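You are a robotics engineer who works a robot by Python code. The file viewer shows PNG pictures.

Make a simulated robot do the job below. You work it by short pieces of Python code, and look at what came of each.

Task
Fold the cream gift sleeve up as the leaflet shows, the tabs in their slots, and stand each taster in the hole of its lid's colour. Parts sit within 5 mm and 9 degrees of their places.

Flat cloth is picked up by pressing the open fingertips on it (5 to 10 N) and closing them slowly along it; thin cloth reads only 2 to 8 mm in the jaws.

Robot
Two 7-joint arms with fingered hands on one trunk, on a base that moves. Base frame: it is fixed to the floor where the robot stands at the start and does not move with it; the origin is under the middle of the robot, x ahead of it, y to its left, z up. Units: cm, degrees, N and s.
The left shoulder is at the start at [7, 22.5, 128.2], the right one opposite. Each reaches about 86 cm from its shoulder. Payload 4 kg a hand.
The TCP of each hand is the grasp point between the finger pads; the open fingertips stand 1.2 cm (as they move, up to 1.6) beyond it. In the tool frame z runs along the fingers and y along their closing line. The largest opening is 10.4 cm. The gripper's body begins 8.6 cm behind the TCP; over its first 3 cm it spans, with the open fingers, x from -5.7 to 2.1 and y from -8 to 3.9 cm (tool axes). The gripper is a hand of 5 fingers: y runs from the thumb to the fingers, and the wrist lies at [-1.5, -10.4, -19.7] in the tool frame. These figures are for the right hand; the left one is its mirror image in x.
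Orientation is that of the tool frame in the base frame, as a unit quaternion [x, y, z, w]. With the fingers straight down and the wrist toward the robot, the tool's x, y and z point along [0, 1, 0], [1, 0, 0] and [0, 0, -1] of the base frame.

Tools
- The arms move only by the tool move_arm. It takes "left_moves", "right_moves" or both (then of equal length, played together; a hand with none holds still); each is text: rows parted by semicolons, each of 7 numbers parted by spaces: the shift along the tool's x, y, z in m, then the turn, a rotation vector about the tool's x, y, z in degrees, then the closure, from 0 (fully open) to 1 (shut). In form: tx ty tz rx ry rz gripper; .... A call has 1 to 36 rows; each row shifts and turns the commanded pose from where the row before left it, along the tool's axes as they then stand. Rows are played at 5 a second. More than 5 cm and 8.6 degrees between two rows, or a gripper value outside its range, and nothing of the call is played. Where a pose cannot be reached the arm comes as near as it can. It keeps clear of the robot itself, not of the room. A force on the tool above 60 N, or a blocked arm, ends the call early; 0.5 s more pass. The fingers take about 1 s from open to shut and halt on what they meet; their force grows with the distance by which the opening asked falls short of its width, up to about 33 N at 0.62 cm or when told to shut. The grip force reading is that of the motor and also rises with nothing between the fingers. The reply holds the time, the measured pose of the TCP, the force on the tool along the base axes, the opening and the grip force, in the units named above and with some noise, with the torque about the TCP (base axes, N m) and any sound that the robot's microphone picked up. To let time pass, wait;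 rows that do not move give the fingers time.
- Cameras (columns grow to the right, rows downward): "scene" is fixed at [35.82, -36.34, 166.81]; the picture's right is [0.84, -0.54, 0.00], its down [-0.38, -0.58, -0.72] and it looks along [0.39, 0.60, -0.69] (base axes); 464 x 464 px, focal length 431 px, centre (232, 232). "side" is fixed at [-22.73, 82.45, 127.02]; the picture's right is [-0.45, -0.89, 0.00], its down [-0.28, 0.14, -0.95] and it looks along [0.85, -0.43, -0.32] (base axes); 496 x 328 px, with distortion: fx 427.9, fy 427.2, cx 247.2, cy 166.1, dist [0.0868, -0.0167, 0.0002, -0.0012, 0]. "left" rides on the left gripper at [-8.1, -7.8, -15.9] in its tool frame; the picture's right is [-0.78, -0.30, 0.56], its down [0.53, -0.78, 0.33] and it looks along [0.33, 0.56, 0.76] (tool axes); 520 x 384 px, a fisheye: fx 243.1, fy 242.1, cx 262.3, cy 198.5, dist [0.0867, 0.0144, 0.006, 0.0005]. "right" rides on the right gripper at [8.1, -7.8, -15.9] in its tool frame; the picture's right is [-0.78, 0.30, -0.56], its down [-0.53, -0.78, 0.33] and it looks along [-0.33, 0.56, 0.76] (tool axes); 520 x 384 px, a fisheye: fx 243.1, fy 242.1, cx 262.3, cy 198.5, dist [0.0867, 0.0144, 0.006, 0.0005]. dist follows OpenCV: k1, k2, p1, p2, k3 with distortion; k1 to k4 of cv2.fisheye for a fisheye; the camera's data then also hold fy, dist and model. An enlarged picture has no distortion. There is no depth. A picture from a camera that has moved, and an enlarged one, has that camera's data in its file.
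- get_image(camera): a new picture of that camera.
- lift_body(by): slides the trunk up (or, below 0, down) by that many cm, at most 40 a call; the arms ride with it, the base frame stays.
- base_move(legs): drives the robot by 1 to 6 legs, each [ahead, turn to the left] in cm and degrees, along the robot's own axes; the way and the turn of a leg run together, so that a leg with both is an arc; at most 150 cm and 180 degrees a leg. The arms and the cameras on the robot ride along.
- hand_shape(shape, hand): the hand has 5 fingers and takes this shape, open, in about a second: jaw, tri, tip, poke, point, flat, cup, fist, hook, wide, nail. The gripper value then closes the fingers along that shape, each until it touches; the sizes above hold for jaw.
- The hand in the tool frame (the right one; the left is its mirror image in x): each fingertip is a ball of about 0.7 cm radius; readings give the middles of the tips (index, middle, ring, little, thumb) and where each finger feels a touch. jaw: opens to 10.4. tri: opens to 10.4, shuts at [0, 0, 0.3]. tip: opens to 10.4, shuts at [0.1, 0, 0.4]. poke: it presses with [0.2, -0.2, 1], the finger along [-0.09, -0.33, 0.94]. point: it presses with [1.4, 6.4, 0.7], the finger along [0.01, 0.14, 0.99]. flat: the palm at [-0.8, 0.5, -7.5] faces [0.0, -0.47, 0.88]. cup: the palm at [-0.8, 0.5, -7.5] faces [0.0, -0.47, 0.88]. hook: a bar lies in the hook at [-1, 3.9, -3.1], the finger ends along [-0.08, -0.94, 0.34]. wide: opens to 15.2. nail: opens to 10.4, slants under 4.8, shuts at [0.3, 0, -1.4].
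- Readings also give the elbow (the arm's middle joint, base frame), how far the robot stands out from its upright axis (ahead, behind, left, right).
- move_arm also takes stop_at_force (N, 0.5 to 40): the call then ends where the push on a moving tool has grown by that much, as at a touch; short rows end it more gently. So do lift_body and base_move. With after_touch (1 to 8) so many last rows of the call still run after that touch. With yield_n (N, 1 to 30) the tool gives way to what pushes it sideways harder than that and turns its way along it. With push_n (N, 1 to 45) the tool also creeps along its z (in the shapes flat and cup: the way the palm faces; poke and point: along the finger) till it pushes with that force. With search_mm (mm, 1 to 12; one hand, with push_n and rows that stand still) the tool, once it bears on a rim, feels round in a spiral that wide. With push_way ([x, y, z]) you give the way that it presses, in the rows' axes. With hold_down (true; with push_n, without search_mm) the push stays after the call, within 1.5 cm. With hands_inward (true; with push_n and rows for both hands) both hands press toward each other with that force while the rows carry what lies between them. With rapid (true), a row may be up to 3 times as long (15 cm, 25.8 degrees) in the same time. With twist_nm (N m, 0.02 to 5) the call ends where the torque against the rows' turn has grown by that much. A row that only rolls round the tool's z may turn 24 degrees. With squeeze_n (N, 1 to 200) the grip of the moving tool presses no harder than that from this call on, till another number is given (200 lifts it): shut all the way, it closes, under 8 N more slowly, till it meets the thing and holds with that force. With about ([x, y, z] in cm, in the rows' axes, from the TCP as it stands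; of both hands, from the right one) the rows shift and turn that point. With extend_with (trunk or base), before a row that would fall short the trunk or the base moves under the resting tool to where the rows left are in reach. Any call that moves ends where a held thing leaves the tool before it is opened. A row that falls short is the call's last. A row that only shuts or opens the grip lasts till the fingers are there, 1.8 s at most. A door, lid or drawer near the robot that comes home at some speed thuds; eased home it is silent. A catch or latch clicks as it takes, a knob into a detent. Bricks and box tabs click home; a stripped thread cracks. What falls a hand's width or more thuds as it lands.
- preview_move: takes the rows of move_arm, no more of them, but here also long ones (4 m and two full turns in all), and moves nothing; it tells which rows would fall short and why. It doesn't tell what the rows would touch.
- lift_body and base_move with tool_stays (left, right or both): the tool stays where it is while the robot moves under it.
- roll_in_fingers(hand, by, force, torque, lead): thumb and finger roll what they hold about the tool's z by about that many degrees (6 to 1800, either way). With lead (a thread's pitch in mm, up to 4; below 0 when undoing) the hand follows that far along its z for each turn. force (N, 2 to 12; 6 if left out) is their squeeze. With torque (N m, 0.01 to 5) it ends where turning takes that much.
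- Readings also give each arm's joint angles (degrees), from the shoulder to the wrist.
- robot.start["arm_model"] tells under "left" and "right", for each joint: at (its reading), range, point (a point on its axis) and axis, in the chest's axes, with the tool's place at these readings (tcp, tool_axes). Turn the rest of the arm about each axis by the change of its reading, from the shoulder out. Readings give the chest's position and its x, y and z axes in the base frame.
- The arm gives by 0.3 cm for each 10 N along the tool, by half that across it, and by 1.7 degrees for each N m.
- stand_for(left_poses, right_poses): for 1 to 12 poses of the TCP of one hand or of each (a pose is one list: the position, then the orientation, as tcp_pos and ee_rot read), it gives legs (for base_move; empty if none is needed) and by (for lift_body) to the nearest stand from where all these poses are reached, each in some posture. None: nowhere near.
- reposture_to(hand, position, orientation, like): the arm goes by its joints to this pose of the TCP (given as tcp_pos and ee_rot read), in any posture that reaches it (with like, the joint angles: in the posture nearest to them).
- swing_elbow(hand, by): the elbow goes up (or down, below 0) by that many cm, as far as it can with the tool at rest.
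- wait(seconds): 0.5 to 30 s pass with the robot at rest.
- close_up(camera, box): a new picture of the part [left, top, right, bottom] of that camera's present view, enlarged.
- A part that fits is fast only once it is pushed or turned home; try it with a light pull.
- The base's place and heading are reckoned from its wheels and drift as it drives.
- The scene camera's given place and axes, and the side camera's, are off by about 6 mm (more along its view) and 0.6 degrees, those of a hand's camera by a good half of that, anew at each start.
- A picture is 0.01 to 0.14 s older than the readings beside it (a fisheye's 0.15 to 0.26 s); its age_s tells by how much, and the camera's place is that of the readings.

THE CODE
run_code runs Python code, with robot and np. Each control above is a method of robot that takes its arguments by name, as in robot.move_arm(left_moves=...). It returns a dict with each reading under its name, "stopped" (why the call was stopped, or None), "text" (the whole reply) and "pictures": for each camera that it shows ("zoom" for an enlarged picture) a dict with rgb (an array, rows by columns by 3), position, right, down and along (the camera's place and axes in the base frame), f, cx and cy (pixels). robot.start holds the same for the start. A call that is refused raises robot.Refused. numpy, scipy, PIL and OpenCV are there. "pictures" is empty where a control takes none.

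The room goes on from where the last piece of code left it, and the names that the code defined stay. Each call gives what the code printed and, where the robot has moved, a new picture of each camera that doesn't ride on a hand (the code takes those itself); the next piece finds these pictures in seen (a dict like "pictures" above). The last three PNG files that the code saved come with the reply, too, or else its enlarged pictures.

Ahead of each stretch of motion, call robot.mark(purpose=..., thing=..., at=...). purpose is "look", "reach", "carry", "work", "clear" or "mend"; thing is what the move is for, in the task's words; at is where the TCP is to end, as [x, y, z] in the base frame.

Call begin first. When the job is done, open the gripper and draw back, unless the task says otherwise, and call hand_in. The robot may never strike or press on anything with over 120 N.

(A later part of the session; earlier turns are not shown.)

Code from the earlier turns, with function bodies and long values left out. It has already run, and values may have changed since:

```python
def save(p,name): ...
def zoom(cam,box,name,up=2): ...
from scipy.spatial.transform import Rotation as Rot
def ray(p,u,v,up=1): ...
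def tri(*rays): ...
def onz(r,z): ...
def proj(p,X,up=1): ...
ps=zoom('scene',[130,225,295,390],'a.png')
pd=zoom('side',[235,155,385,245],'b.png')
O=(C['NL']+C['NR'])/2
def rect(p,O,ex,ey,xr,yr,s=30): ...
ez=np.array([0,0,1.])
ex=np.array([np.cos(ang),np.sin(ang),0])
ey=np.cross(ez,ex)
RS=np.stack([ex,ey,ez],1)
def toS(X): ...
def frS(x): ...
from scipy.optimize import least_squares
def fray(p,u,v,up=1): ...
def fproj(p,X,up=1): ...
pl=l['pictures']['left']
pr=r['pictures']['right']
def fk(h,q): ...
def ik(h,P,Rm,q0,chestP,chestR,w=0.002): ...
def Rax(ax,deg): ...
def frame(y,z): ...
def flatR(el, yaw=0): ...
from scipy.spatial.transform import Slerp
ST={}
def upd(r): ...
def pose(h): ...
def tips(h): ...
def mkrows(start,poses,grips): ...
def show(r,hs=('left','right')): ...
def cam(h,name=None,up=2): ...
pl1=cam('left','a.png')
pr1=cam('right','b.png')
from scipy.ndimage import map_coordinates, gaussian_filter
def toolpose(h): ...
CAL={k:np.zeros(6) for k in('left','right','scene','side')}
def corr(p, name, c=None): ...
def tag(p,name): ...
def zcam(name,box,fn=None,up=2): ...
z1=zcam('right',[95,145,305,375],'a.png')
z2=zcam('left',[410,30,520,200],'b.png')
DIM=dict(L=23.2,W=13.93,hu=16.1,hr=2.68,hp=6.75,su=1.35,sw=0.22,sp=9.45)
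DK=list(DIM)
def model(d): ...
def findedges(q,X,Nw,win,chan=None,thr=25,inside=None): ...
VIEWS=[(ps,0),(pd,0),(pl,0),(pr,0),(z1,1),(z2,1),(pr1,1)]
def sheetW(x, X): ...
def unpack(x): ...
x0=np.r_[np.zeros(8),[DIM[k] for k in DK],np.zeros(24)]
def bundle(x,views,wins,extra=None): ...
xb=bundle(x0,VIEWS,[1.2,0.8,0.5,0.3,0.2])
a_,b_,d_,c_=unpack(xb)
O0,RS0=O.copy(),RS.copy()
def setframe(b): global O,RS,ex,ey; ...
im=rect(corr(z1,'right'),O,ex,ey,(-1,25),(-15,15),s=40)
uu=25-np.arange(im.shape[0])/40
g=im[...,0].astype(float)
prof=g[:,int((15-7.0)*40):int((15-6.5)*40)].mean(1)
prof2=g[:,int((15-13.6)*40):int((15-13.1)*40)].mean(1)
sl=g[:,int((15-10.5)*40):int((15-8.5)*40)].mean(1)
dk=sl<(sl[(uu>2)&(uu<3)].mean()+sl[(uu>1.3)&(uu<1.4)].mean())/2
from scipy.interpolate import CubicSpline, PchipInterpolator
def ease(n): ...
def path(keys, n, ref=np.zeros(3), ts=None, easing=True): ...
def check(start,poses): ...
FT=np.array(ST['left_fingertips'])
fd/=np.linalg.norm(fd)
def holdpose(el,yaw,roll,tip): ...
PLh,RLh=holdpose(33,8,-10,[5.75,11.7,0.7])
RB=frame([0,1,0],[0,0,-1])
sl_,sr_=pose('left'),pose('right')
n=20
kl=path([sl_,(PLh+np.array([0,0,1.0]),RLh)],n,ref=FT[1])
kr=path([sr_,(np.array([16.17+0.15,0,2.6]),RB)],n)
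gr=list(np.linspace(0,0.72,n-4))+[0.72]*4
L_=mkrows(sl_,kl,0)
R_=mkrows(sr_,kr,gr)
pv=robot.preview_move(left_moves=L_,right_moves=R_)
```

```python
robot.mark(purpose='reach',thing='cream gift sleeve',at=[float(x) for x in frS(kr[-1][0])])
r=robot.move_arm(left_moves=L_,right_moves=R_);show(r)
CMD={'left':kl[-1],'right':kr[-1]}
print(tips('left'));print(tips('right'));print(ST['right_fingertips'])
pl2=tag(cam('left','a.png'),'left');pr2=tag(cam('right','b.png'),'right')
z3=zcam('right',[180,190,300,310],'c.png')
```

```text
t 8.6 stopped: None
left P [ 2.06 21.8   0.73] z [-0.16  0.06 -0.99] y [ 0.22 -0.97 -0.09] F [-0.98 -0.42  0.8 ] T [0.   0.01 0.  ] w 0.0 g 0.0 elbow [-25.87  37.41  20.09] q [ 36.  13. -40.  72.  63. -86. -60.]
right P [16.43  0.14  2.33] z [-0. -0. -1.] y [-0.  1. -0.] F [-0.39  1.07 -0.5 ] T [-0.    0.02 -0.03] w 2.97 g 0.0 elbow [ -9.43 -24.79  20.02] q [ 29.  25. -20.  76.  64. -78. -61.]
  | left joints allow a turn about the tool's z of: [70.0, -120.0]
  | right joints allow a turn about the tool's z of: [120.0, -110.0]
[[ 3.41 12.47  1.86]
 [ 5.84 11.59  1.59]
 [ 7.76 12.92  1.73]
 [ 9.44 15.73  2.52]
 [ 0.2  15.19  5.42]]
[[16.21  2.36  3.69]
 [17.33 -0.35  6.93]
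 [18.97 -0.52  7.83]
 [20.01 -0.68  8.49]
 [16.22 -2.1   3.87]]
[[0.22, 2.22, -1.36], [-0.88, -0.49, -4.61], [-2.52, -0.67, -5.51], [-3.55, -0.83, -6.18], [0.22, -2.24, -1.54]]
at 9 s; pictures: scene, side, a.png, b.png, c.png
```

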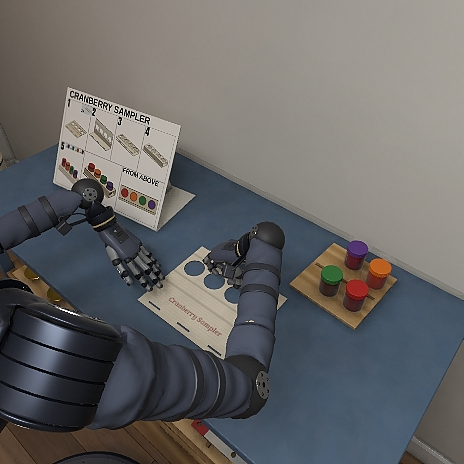

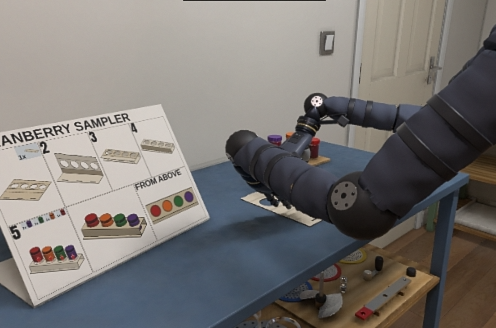

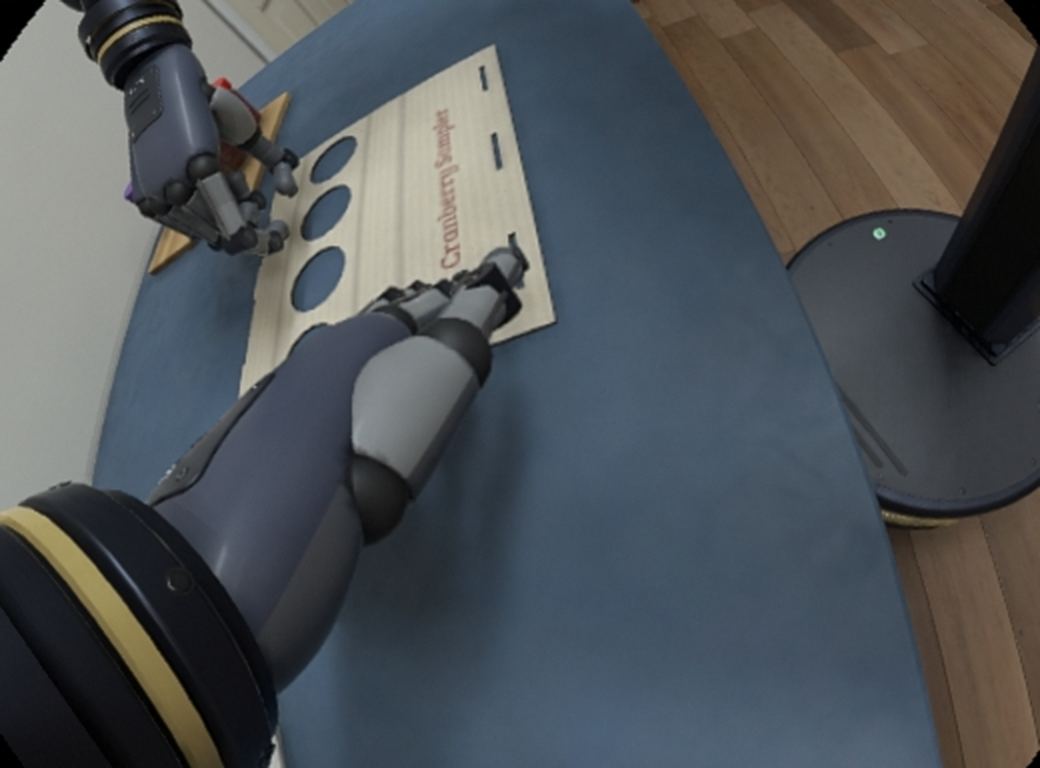

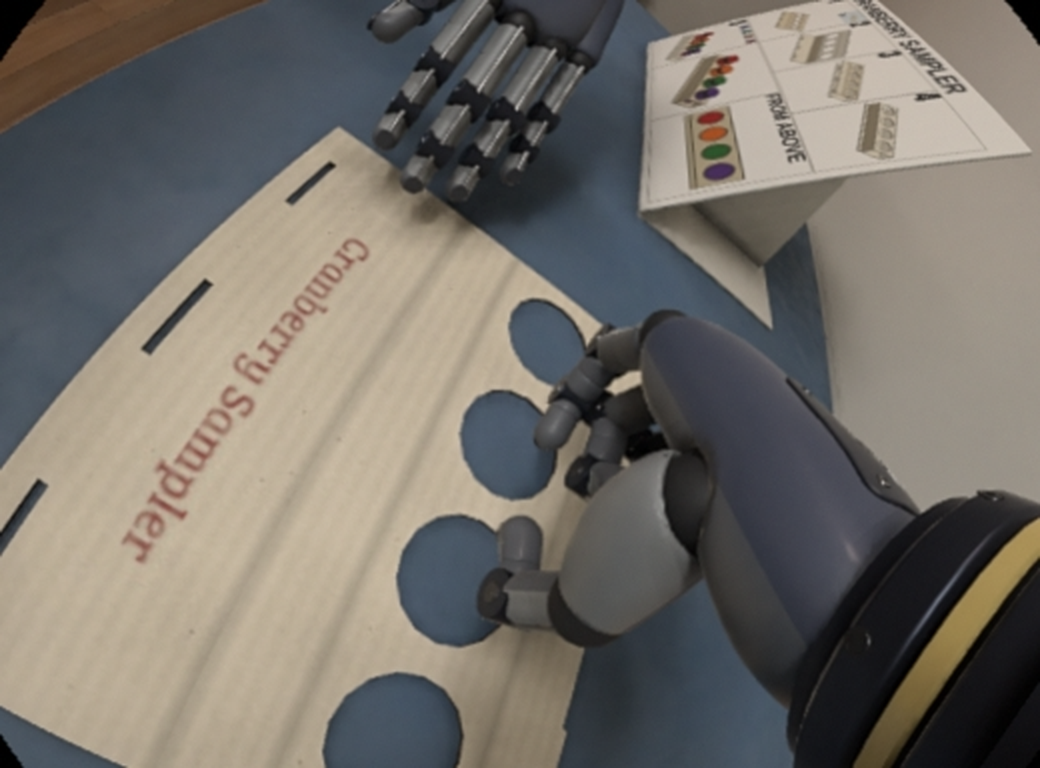

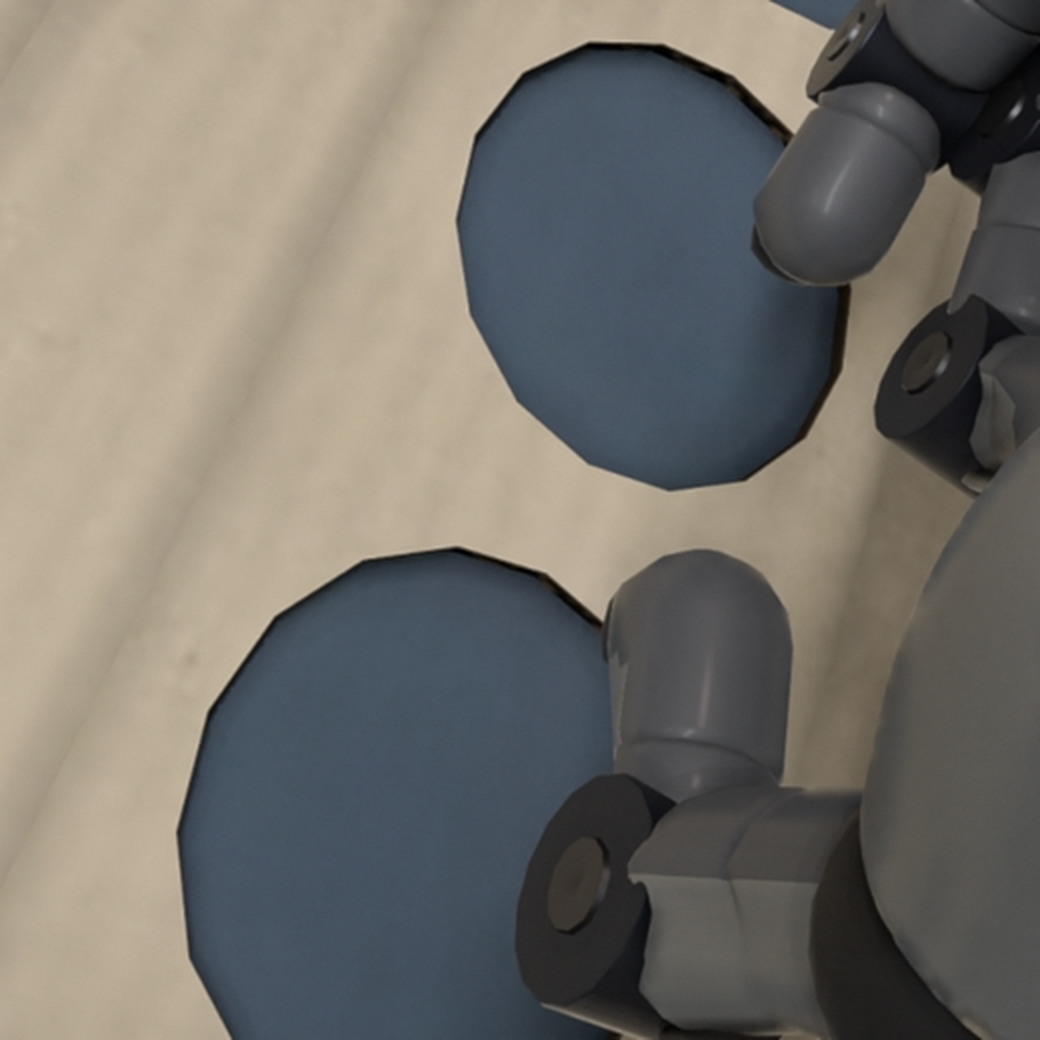

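```python
def rebundle(views,wins=(0.5,0.3,0.2),extra=None):
    global O,RS,ex,ey,xb
    O,RS=O0.copy(),RS0.copy();ex,ey=RS[:,0],RS[:,1]
    xb=bundle(xb,views,wins,extra);a_,b_,d_,c_=unpack(xb);CAL.update({k:v.copy() for k,v in c_.items()});setframe(b_)
Oprev,RSprev=O.copy(),RS.copy()
TW=np.array([frS(t) for t in tips('right')])
print(fproj(corr(z3,'right'),TW[[0,4]],up=2),fproj(z3,TW[[0,4]],up=2))
z4=zcam('right',[20,40,290,310],'a.png')
z5=zcam('left',[110,10,300,200],'b.png')
VIEWS+= [(z3,1),(z4,1),(z5,1),(pr2,1)]
rebundle(VIEWS)
print(RSprev.T@(O-Oprev));print(fproj(corr(z3,'right'),TW[[0,4]],up=2))
print(tips('left'));print(tips('right'))
```

```text
[[799.42 195.28]
 [671.25 612.56]] [[815.27 201.17]
 [689.99 615.84]]
scene 0 138 med px 0.08
side 0 138 med px 0.11
left 0 124 med px 0.20
right 0 127 med px 0.16
right 1 113 med px 0.19
left 1 75 med px 0.23
right 1 112 med px 0.27
right 1 23 med px 0.29
right 1 65 med px 0.20
left 1 101 med px 0.24
right 1 84 med px 0.30
before [ 0.4  -0.07 -0.23  0.39] now [ 0.65  0.11 -0.23  0.58] sd [0.03 0.03 0.14 0.09]
{'L': 23.36, 'W': 13.96, 'hu': 16.2, 'hr': 2.67, 'hp': 6.77, 'su': 1.35, 'sw': 0.22, 'sp': 9.45}
{'left': array([-0.08,  0.07,  0.15, -0.34, -0.37, -0.38]), 'right': array([ 0.25, -0.17,  0.43,  0.41, -0.22, -0.11]), 'scene': array([ 0.13, -0.06,  0.12,  0.06,  0.04, -0.39]), 'side': array([-0.09, -0.22,  0.55, -0.04, -0.42,  0.1 ])}
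[ 0.47  0.13 -0.19]
[[798.66 235.5 ]
 [665.28 665.1 ]]
[[ 3.03 12.31  2.05]
 [ 5.45 11.42  1.78]
 [ 7.38 12.73  1.92]
 [ 9.08 15.53  2.71]
 [-0.16 15.05  5.61]]
[[15.75  2.11  3.88]
 [16.85 -0.6   7.13]
 [18.49 -0.79  8.02]
 [19.52 -0.95  8.68]
 [15.73 -2.35  4.06]]
at 9 s; pictures: a.png, b.png
```

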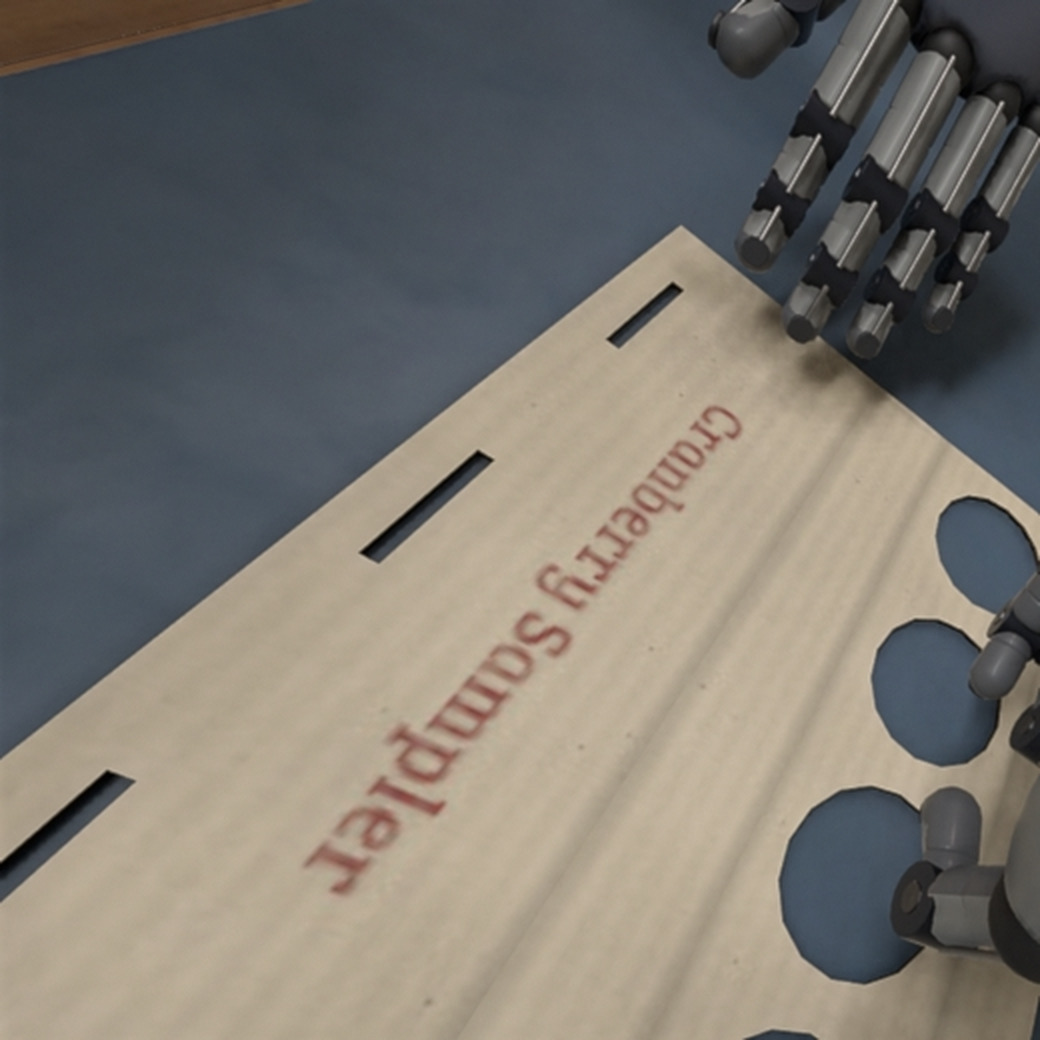

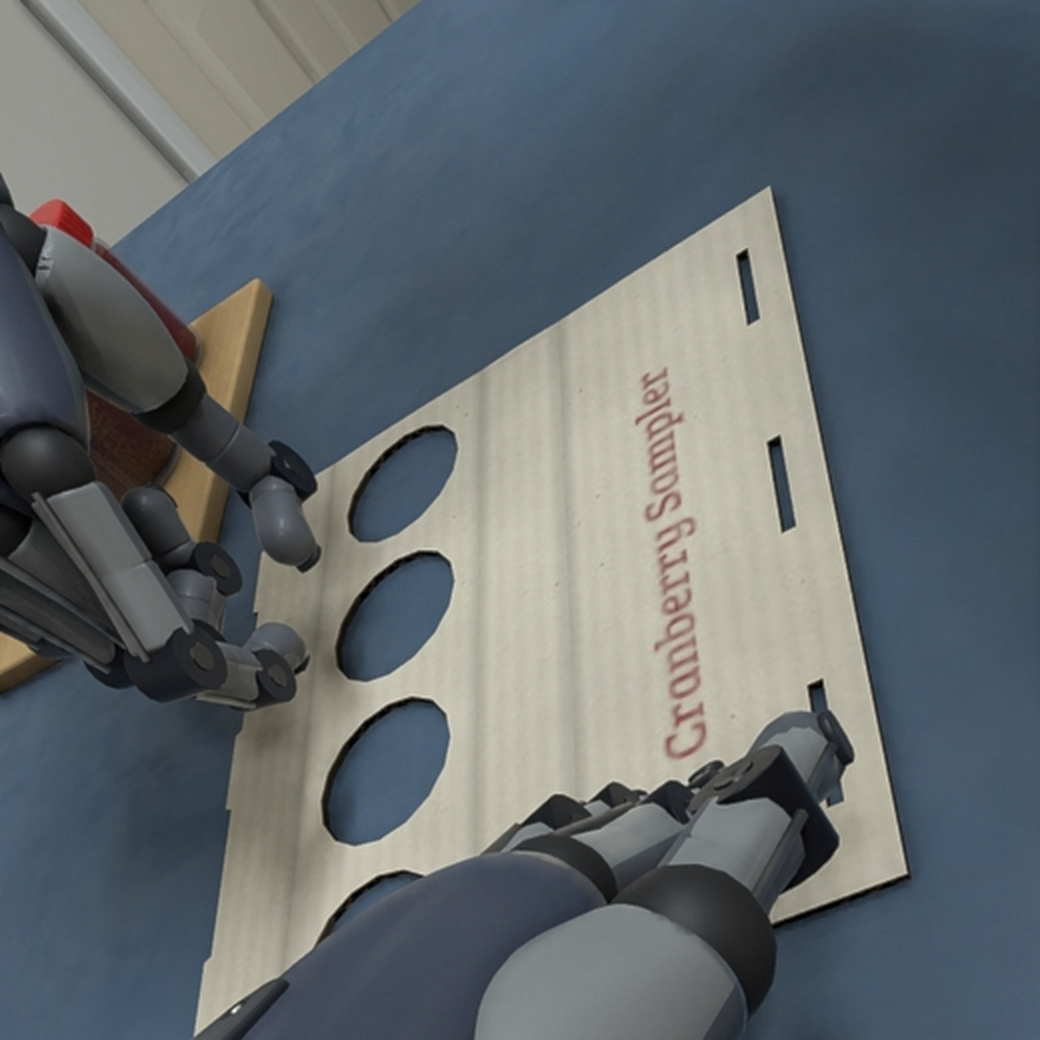

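```python
FO=[(z3,TW[0],(823,215)),(z3,TW[4],(700,641))]
TLW=np.array([frS(t) for t in tips('left')])
# views: (picture, base stand, pose group)
V2=[(ps,0,None),(pd,0,None),(pl,0,0),(pr,0,1),(z1,1,2),(z2,1,3),(pr1,1,4),(z3,1,5),(z4,1,6),(z5,1,7),(pr2,1,8)]
def bundle2(x,views,FO,wins,zprior=None):
    global O,RS,ex,ey
    O,RS=O0.copy(),RS0.copy();ng=1+max(g for _,_,g in views if g is not None)
    x=np.r_[x,np.zeros(40+6*ng-len(x))]
    def cc(x,p,g):
        c=unpack(x)[3][p['name']]
        return corr(p,p['name'],c if g is None else c+x[40+6*g:46+6*g])
    gid={id(p):g for p,_,g in views}
    for win in wins:
        a,b,d,c=unpack(x);X,N=model(d);E=[]
        for p,s_,g in views:
            Xw,Rz=sheetW((a,b)[s_],X);q=cc(x,p,g)
            E.append(findedges(q,Xw,N@Rz.T,max(2,win*q['f']/np.linalg.norm(Xw.mean(0)-q['position']))))
        def f(x):
            a,b,d,c=unpack(x);X,N=model(d);res=[]
            for (p,s_,g),(i,e,n) in zip(views,E):
                Xw,Rz=sheetW((a,b)[s_],X);rr=np.sum((fproj(cc(x,p,g),Xw[i])-e)*n,1)/0.4
                res.append(np.sign(rr)*np.sqrt(2*np.log1p(rr**2/2))*0.5)
            res.append((a-b)/np.array([.6,.6,.05,.8]));res.append((x[8:16]-x0[8:16])/0.5)
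            for k in c: res.append(c[k]/(np.array([.2,.2,.2,.25,.25,.25]) if k in('left','right') else np.array([.4,.4,.7,.4,.4,.4])))
            res.append((x[40:].reshape(-1,6)/np.array([.06,.06,.06,.12,.12,.12])).ravel())
            for p,Xf,px in FO:
                q=cc(x,p,gid[id(p)]);o,dd=fray(q,*px,up=2);res.append(np.cross(Xf-o,dd)/0.07)
            if zprior is not None: res.append([(frS(b[:3])[2]-zprior)/0.05])
            return np.concatenate(res)
        s=least_squares(f,x);x=s.x
    a,b,d,c=unpack(x);X,N=model(d)
    print([round(float(np.median(abs(np.sum((fproj(cc(x,p,g),sheetW((a,b)[s_],X)[0][i])-e)*n,1)))),2) for (p,s_,g),(i,e,n) in zip(views,E)])
    sd=np.sqrt(np.diag(np.linalg.inv(s.jac.T@s.jac)))
    print('before',a,'now',b,'sd',sd[4:8]);print({k:round(float(v),2) for k,v in d.items()});print(c);print(x[40:].reshape(-1,6))
    CAL.update({k:v.copy() for k,v in c.items()});setframe(b);return x
xb2=bundle2(xb,V2,FO,(0.4,0.25,0.15))
print(tips('left'));print(tips('right'));print(fproj(corr(z3,'right'),TW[[0,4]],up=2));print(fproj(corr(z4,'right'),TLW,up=2));print(fproj(corr(z5,'left'),TW[[0,4]],up=2))
print([np.round(p['position'],2) for p in (z3,z4,pr2)])
```

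```text
[0.07, 0.11, 0.11, 0.14, 0.07, 0.14, 0.14, 0.17, 0.09, 0.13, 0.12]
before [ 0.33 -0.06 -0.48  0.24] now [ 0.53 -0.02 -0.48  0.34] sd [0.05 0.04 0.09 0.12]
{'L': 23.46, 'W': 14.01, 'hu': 16.26, 'hr': 2.68, 'hp': 6.8, 'su': 1.35, 'sw': 0.22, 'sp': 9.45}
{'left': array([-0.09,  0.12,  0.18, -0.3 , -0.19, -0.1 ]), 'right': array([ 0.05, -0.01,  0.44,  0.25, -0.1 ,  0.  ]), 'scene': array([-0.02,  0.05, -0.14,  0.04,  0.15, -0.3 ]), 'side': array([-0.28, -0.06,  0.19, -0.06, -0.34,  0.15])}
[[ 0.    0.01  0.03 -0.07  0.02 -0.01]
 [ 0.03  0.01 -0.02  0.04 -0.03  0.06]
 [ 0.02  0.    0.07  0.03  0.08  0.01]
 [-0.05 -0.01  0.02  0.04 -0.04 -0.05]
 [ 0.04  0.02  0.06 -0.03  0.14 -0.02]
 [-0.04 -0.01 -0.01  0.05 -0.07 -0.01]
 [-0.03 -0.02 -0.03 -0.01 -0.09 -0.01]
 [ 0.04  0.01 -0.03 -0.04 -0.02  0.03]
 [-0.01  0.   -0.03 -0.03 -0.06 -0.02]]
[[ 3.09 12.46  2.3 ]
 [ 5.51 11.57  2.02]
 [ 7.44 12.9   2.16]
 [ 9.13 15.7   2.96]
 [-0.11 15.18  5.86]]
[[15.85  2.31  4.12]
 [16.96 -0.4   7.37]
 [18.61 -0.58  8.27]
 [19.64 -0.74  8.93]
 [15.85 -2.15  4.31]]
[[815.54 214.11]
 [686.32 641.3 ]]
[[751.88 254.84]
 [798.89 323.11]
 [861.   338.47]
 [932.8  316.75]
 [737.91  47.08]]
[[283.22 655.9 ]
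 [291.03 543.01]]
[array([ 66.04,  11.44, 101.07]), array([ 66.04,  11.44, 101.07]), array([ 66.04,  11.44, 101.07])]
at 9 s; pictures: none, as the robot has not moved
```

```python
H1,H2,H3,LE,LT,HU,HP,SU,WH=8.85,12.49,20.0,23.45,23.76,16.26,6.8,1.4,14.0
def fl(v): return [float(x) for x in v]
sl_=pose('left');PLh,RLh=holdpose(33,8,-10,[5.8,11.75,0.7])
tgt=PLh.copy();tgt[2]=sl_[0][2]-0.3
robot.mark(purpose='work',thing='cream gift sleeve',at=fl(frS(PLh)))
r=robot.move_arm(left_moves=mkrows(sl_,[(tgt,RLh)]*8,0),push_n=12,push_way=fl(RLh.T@[0,0,-1]),hold_down=True);show(r,['left'])
print(tips('left'))
z=zcam('right',[170,0,310,140],'a.png')
```

```text
t 10.7 stopped: None
left P [ 2.15 21.79 -1.  ] z [-0.15  0.02 -0.99] y [ 0.22 -0.97 -0.05] F [-1.23  3.03  8.9 ] T [-0.97 -0.38  0.04] w 0.0 g 0.2 elbow [-26.01  36.89  20.31] q [ 36.  12. -40.  67.  64. -83. -65.]
  | left_mean force: [-0.55, 1.41, 5.52]
  | left_still pressing with: 12
  | left_touch: [-, [1.04, 10.94, -1.73], [3.33, 9.96, -1.96], -, -]
  | right_mean force: [-0.12, 0.03, 0.12]
  | left joints allow a turn about the tool's z of: [50.0, -120.0]
[[ 3.44 12.46  0.7 ]
 [ 5.83 11.44  0.46]
 [ 7.92 12.87  0.58]
 [ 9.34 15.95  1.  ]
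 [ 0.21 15.37  3.91]]
at 11 s; pictures: scene, side, a.png
```

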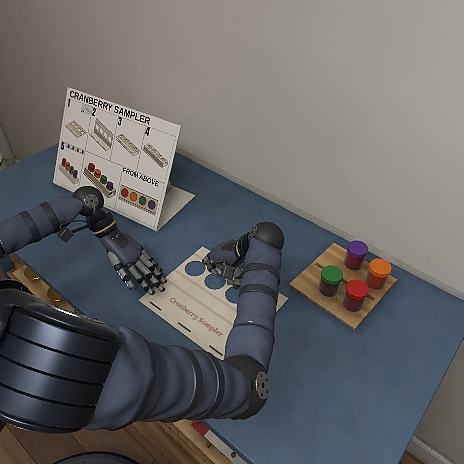

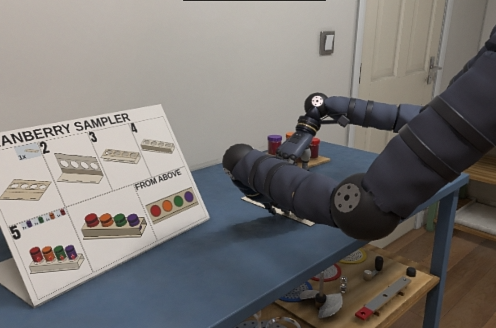

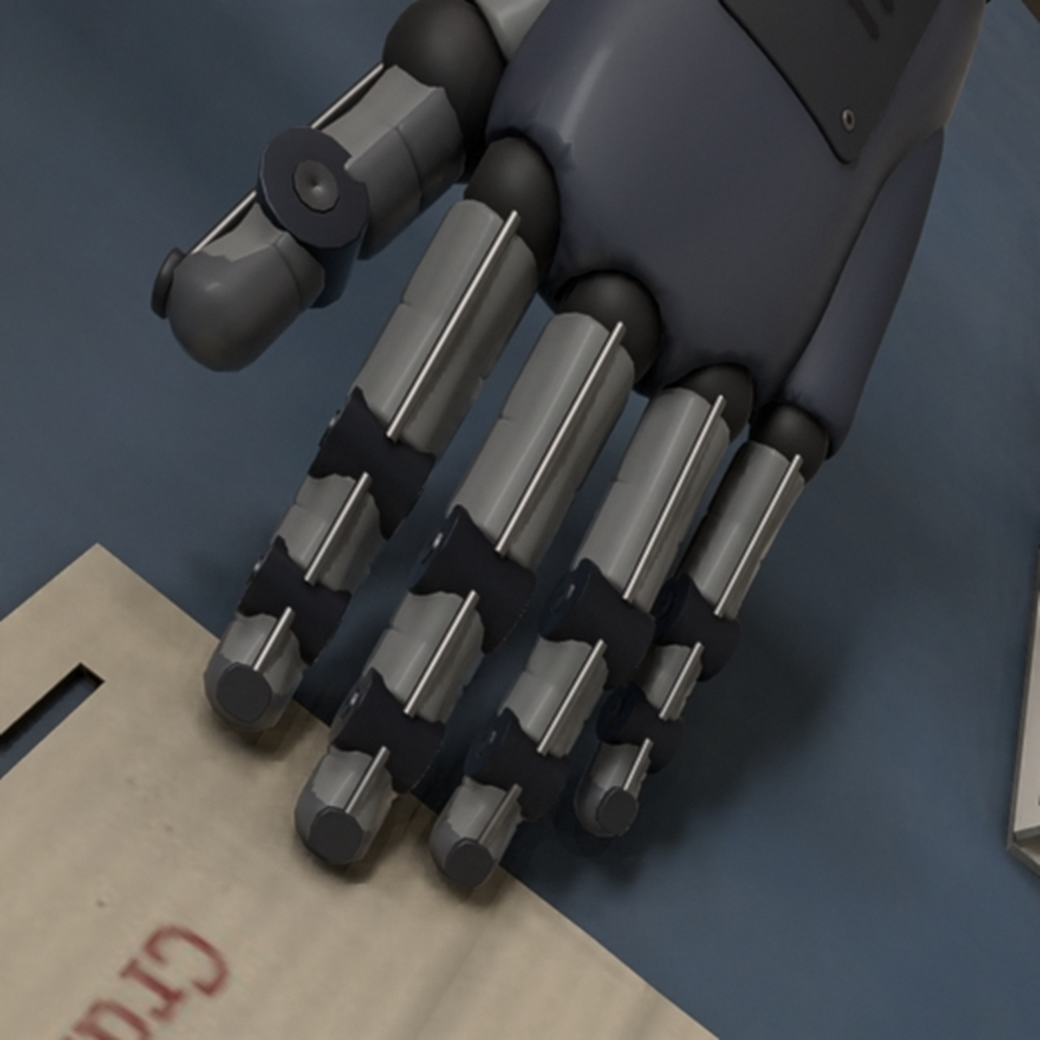

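```python
sr_=pose('right')
tg=np.array([HU+0.25,0.0,sr_[0][2]-3.0])
robot.mark(purpose='reach',thing='cream gift sleeve',at=fl(frS(tg-[0,0,0.6])))
k=path([sr_,(np.array([tg[0],tg[1],sr_[0][2]-1.5]),RB),(tg,RB)],5)
r=robot.move_arm(right_moves=mkrows(sr_,k,0.72));upd(r)
r=robot.move_arm(right_moves='; '.join(['0 0 0 0 0 0 0.72']*6),push_n=3);show(r)
print(tips('right'))
z=zcam('right',[215,190,315,290],'a.png');z=zcam('left',[110,70,210,170],'b.png')
```

```text
t 14.6 stopped: None
left P [ 2.14 21.72 -0.9 ] z [-0.14  0.01 -0.99] y [ 0.22 -0.97 -0.04] F [-0.51  0.69 12.4 ] T [-1.22 -0.51 -0.04] w 0.0 g 0.0 elbow [-26.06  36.93  20.41] q [ 36.  12. -40.  67.  65. -83. -66.]
right P [16.58 -0.03 -0.67] z [-0. -0. -1.] y [ 0.  1. -0.] F [ 1.23  0.23 -1.5 ] T [-0.03  0.02  0.02] w 2.97 g 0.0 elbow [ -9.54 -23.51  20.37] q [ 30.  23. -21.  68.  64. -75. -67.]
  | left_mean force: [-0.16, -0.6, 11.95]
  | left_still pressing with: 12
  | left_touch: [-, [1.13, 10.75, -1.5], [3.34, 9.76, -1.81], -, -]
  | right_mean force: [0.1, 0.33, -0.13]
  | right joints allow a turn about the tool's z of: [120.0, -60.0]
[[16.37  2.19  0.68]
 [17.47 -0.52  3.93]
 [19.12 -0.7   4.83]
 [20.15 -0.86  5.5 ]
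 [16.37 -2.27  0.87]]
at 15 s; pictures: scene, side, a.png, b.png
```

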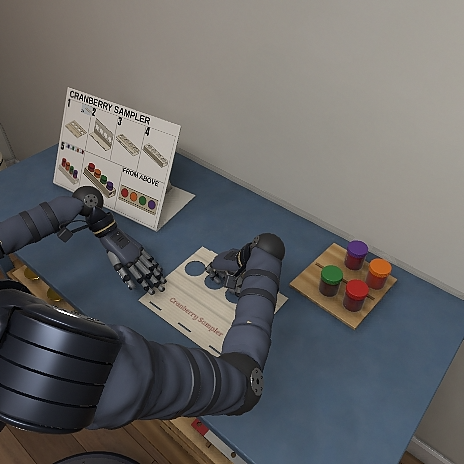

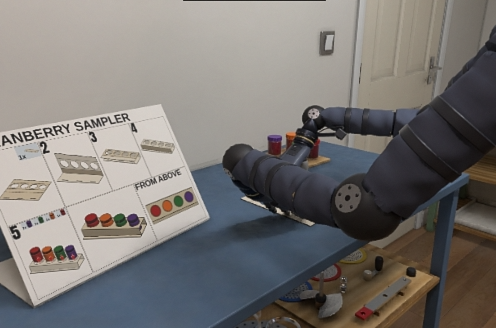

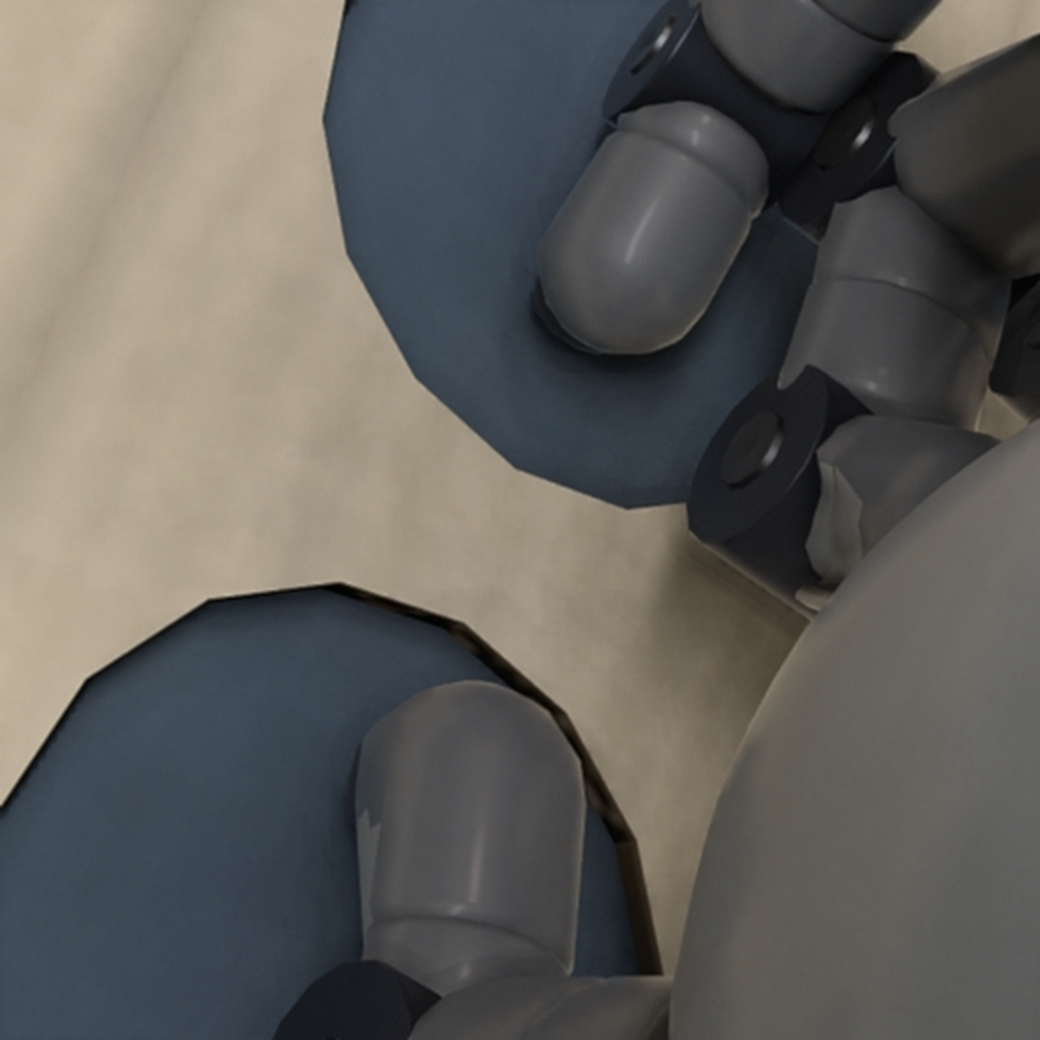

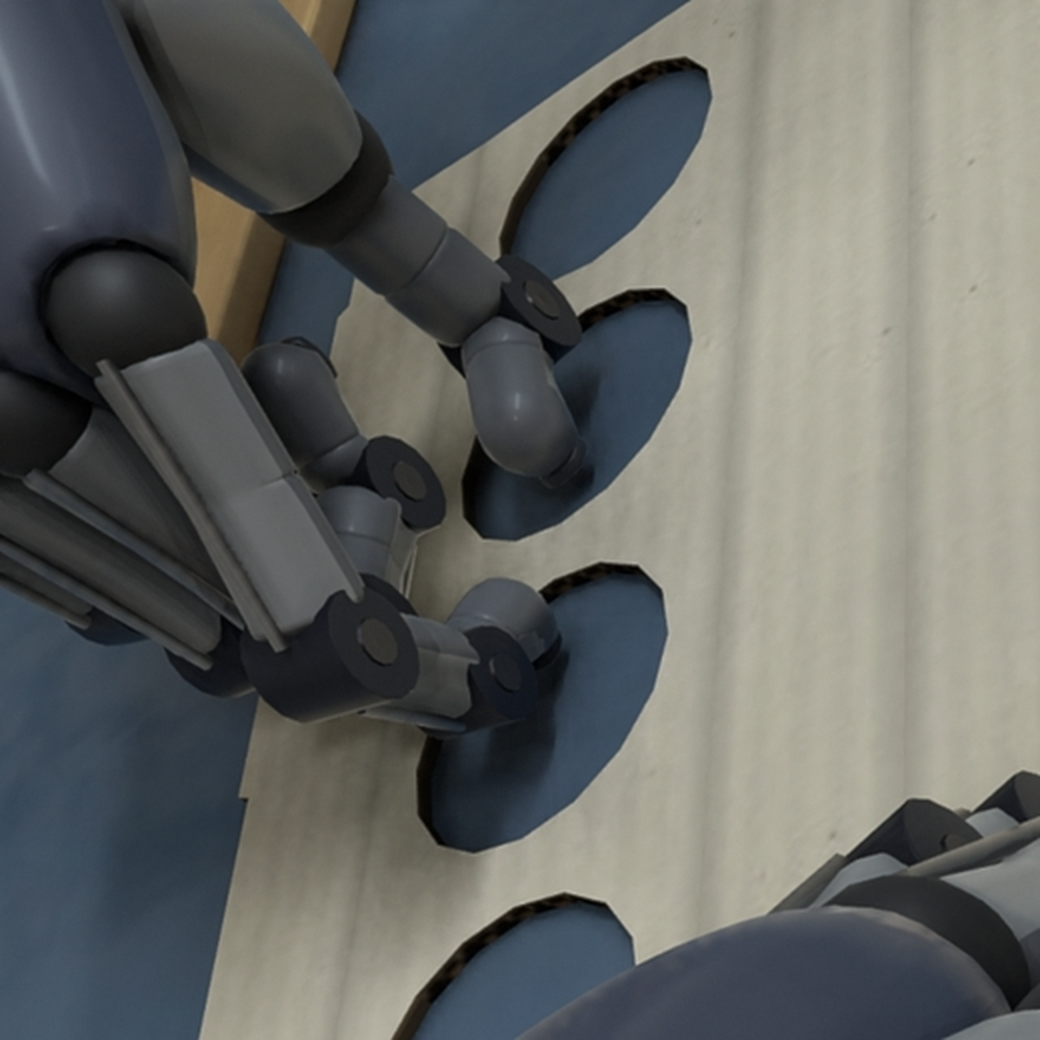

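```python
r=robot.move_arm(right_moves='0.001 0 0 0 0 0 0.72; '+'; '.join(['0 0 0 0 0 0 0.72']*6),push_n=3);show(r,['right']);print(tips('right')[[0,4]])
if r['right_mean force'][2]>0.8 or r['right_contact_force'][2]>2:
    robot.mark(purpose='work',thing='cream gift sleeve',at=fl(ST['right_tcp_pos']))
    r=robot.move_arm(right_moves='0 0 0 0 0 0 1; 0 0 0 0 0 0 1; 0 0 0 0 0 0 1',push_n=3,squeeze_n=5);show(r,['right']);print(tips('right')[[0,4]])
z=zcam('right',[215,190,315,290],'a.png');z=zcam('left',[110,70,210,170],'b.png')
```

```text
t 16.5 stopped: None
right P [16.55  0.07 -0.98] z [ 0.    0.01 -1.  ] y [0.   1.   0.01] F [-0.55  1.55  3.4 ] T [0.06 0.01 0.04] w 2.92 g 0.1 elbow [ -9.87 -23.99  20.16] q [ 29.  23. -21.  68.  64. -74. -68.]
  | left_mean force: [-0.69, -0.17, 12.05]
  | left_still pressing with: 12
  | left_touch: [-, [1.1, 10.52, -1.48], [3.32, 9.7, -1.6], -, -]
  | right_mean force: [-0.45, 0.37, 2.3]
  | right_touch: [[0.58, 1.7, -0.69], -, -, -, -]
  | right joints allow a turn about the tool's z of: [110.0, -60.0]
[[16.35  2.22  0.48]
 [16.32 -2.17  0.54]]
t 18.0 stopped: None
right P [16.58  0.05 -1.02] z [ 0.  0. -1.] y [0. 1. 0.] F [ 0.54 -0.6   4.3 ] T [0.02 0.04 0.03] w 1.02 g 4.5 elbow [ -9.87 -23.99  20.16] q [ 29.  23. -21.  68.  64. -74. -67.]
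  | left_mean force: [0.1, -0.17, 11.6]
  | left_still pressing with: 12
  | left_touch: [-, [1.08, 10.62, -1.62], [3.29, 9.8, -1.84], -, -]
  | right_mean force: [-0.4, 0.17, 2.76]
  | right_touch: [[0.31, 0.76, -0.83], -, -, -, [0.43, -0.92, -0.89]]
  | right joints allow a turn about the tool's z of: [110.0, -60.0]
[[16.24  1.18  0.28]
 [16.34 -1.35  0.46]]
at 18 s; pictures: scene, side, a.png, b.png
```

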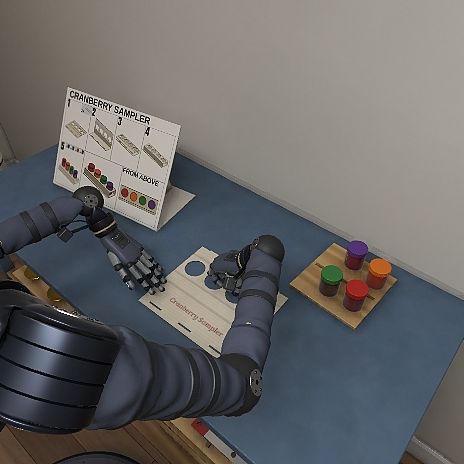

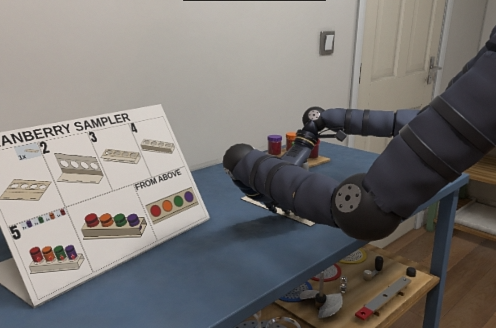

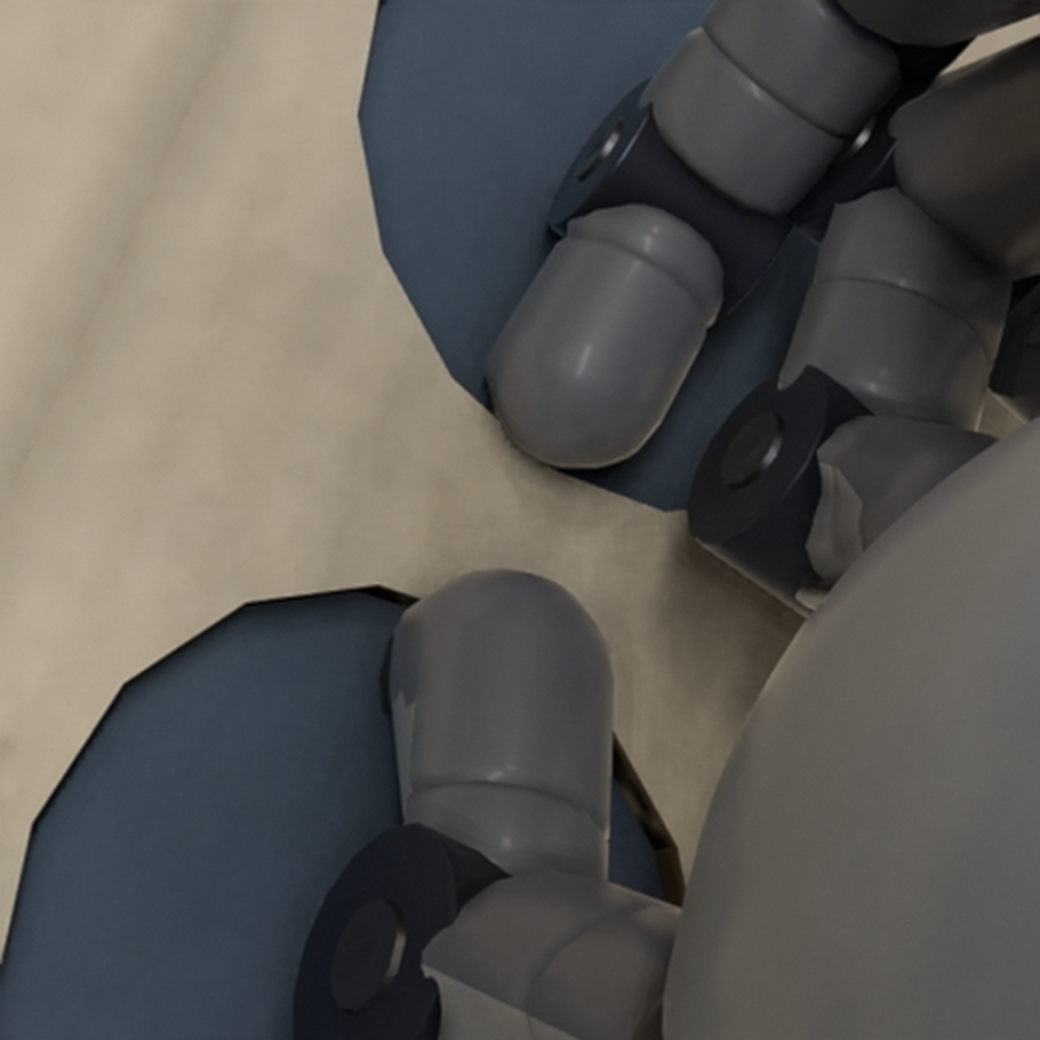

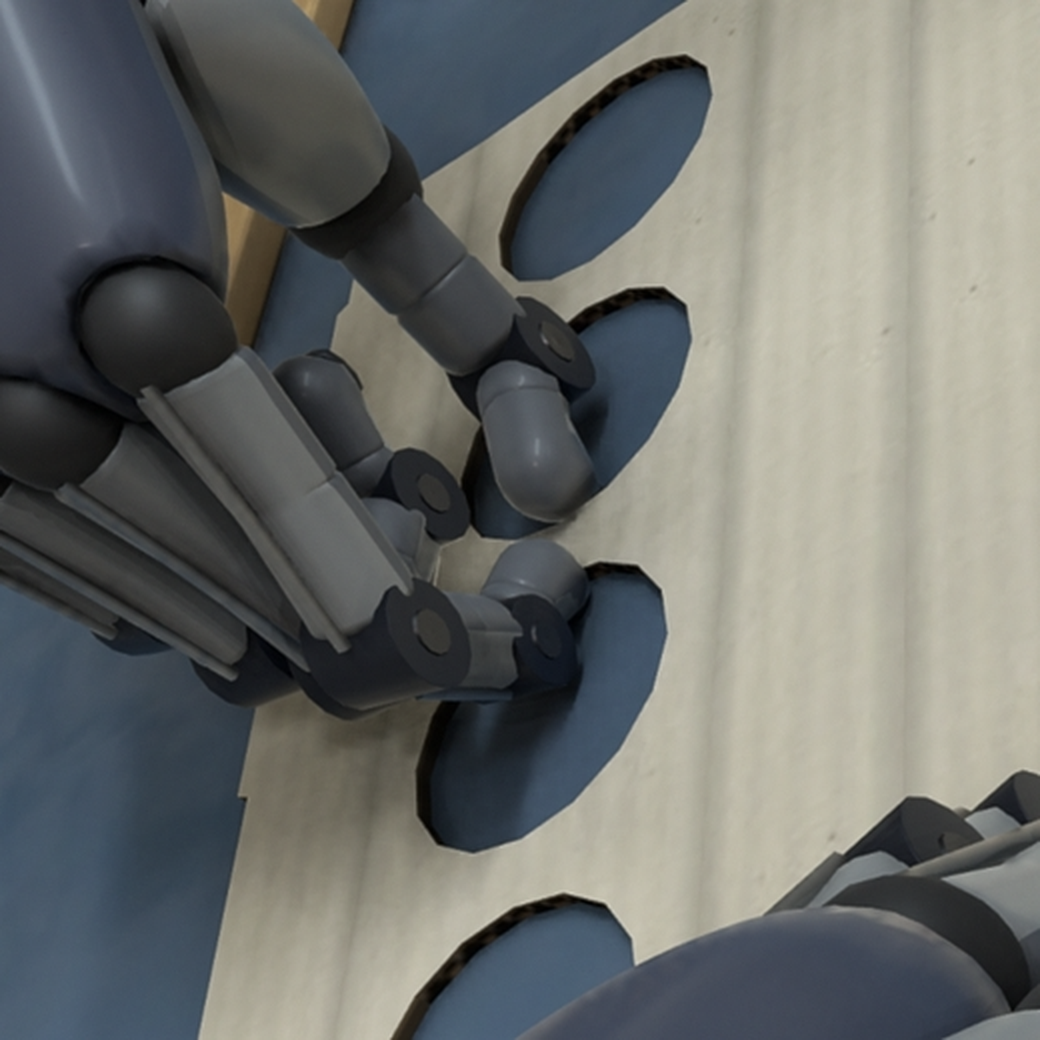

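```python
O=O+np.array([0,0,-0.15])
HG=np.array([H1,0,-0.125])
P0r,R0r=pose('right');print(P0r)
def arcpose(th,extra=0.0,lag=0.0):
    Rr=Rax([0,-1,0],th);pin=P0r+R0r@np.array([0.35,0,-0.8]);pin2=HG+Rr@(pin-HG+np.array([extra,0,0]))
    Rn=Rax([0,-1,0],th-lag)@R0r;return pin2-Rn@np.array([0.35,0,-0.8]),Rn
ths=[2.5,6,10,15,20,24]
k=[arcpose(t,0.02) for t in ths]
robot.mark(purpose='work',thing='cream gift sleeve',at=fl(frS(k[-1][0])))
r=robot.move_arm(right_moves=mkrows((P0r,R0r),k,1));show(r);print(k[-1][0])
pl3=tag(cam('left','a.png'),'left');pr3=tag(cam('right','b.png'),'right')
```

```text
[16.58  0.05 -0.87]
t 19.7 stopped: None
left P [ 2.25 21.67 -0.84] z [-0.14  0.01 -0.99] y [ 0.22 -0.97 -0.04] F [-0.85 -0.67 12.4 ] T [-1.2  -0.47 -0.05] w 0.0 g 0.0 elbow [-26.45  37.03  20.46] q [ 36.  12. -40.  67.  65. -83. -65.]
right P [16.26 -0.13  2.06] z [ 0.41  0.   -0.91] y [0. 1. 0.] F [ 1.04  0.93 -0.7 ] T [ 0.02 -0.01 -0.03] w 0.8 g 2.3 elbow [-15.65 -28.48  18.56] q [ 16.  28. -20.  92.  51. -58. -65.]
  | left_still pressing with: 12
  | left_touch: [-, [1.04, 10.64, -1.54], [3.47, 9.82, -1.76], -, -]
  | right_touch: [[0.68, 0.56, -0.7], -, -, -, [0.3, -0.93, -0.7]]
  | right joints allow a turn about the tool's z of: [60.0, -200.0]
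[16.24  0.05  2.34]
at 20 s; pictures: scene, side, a.png, b.png
```

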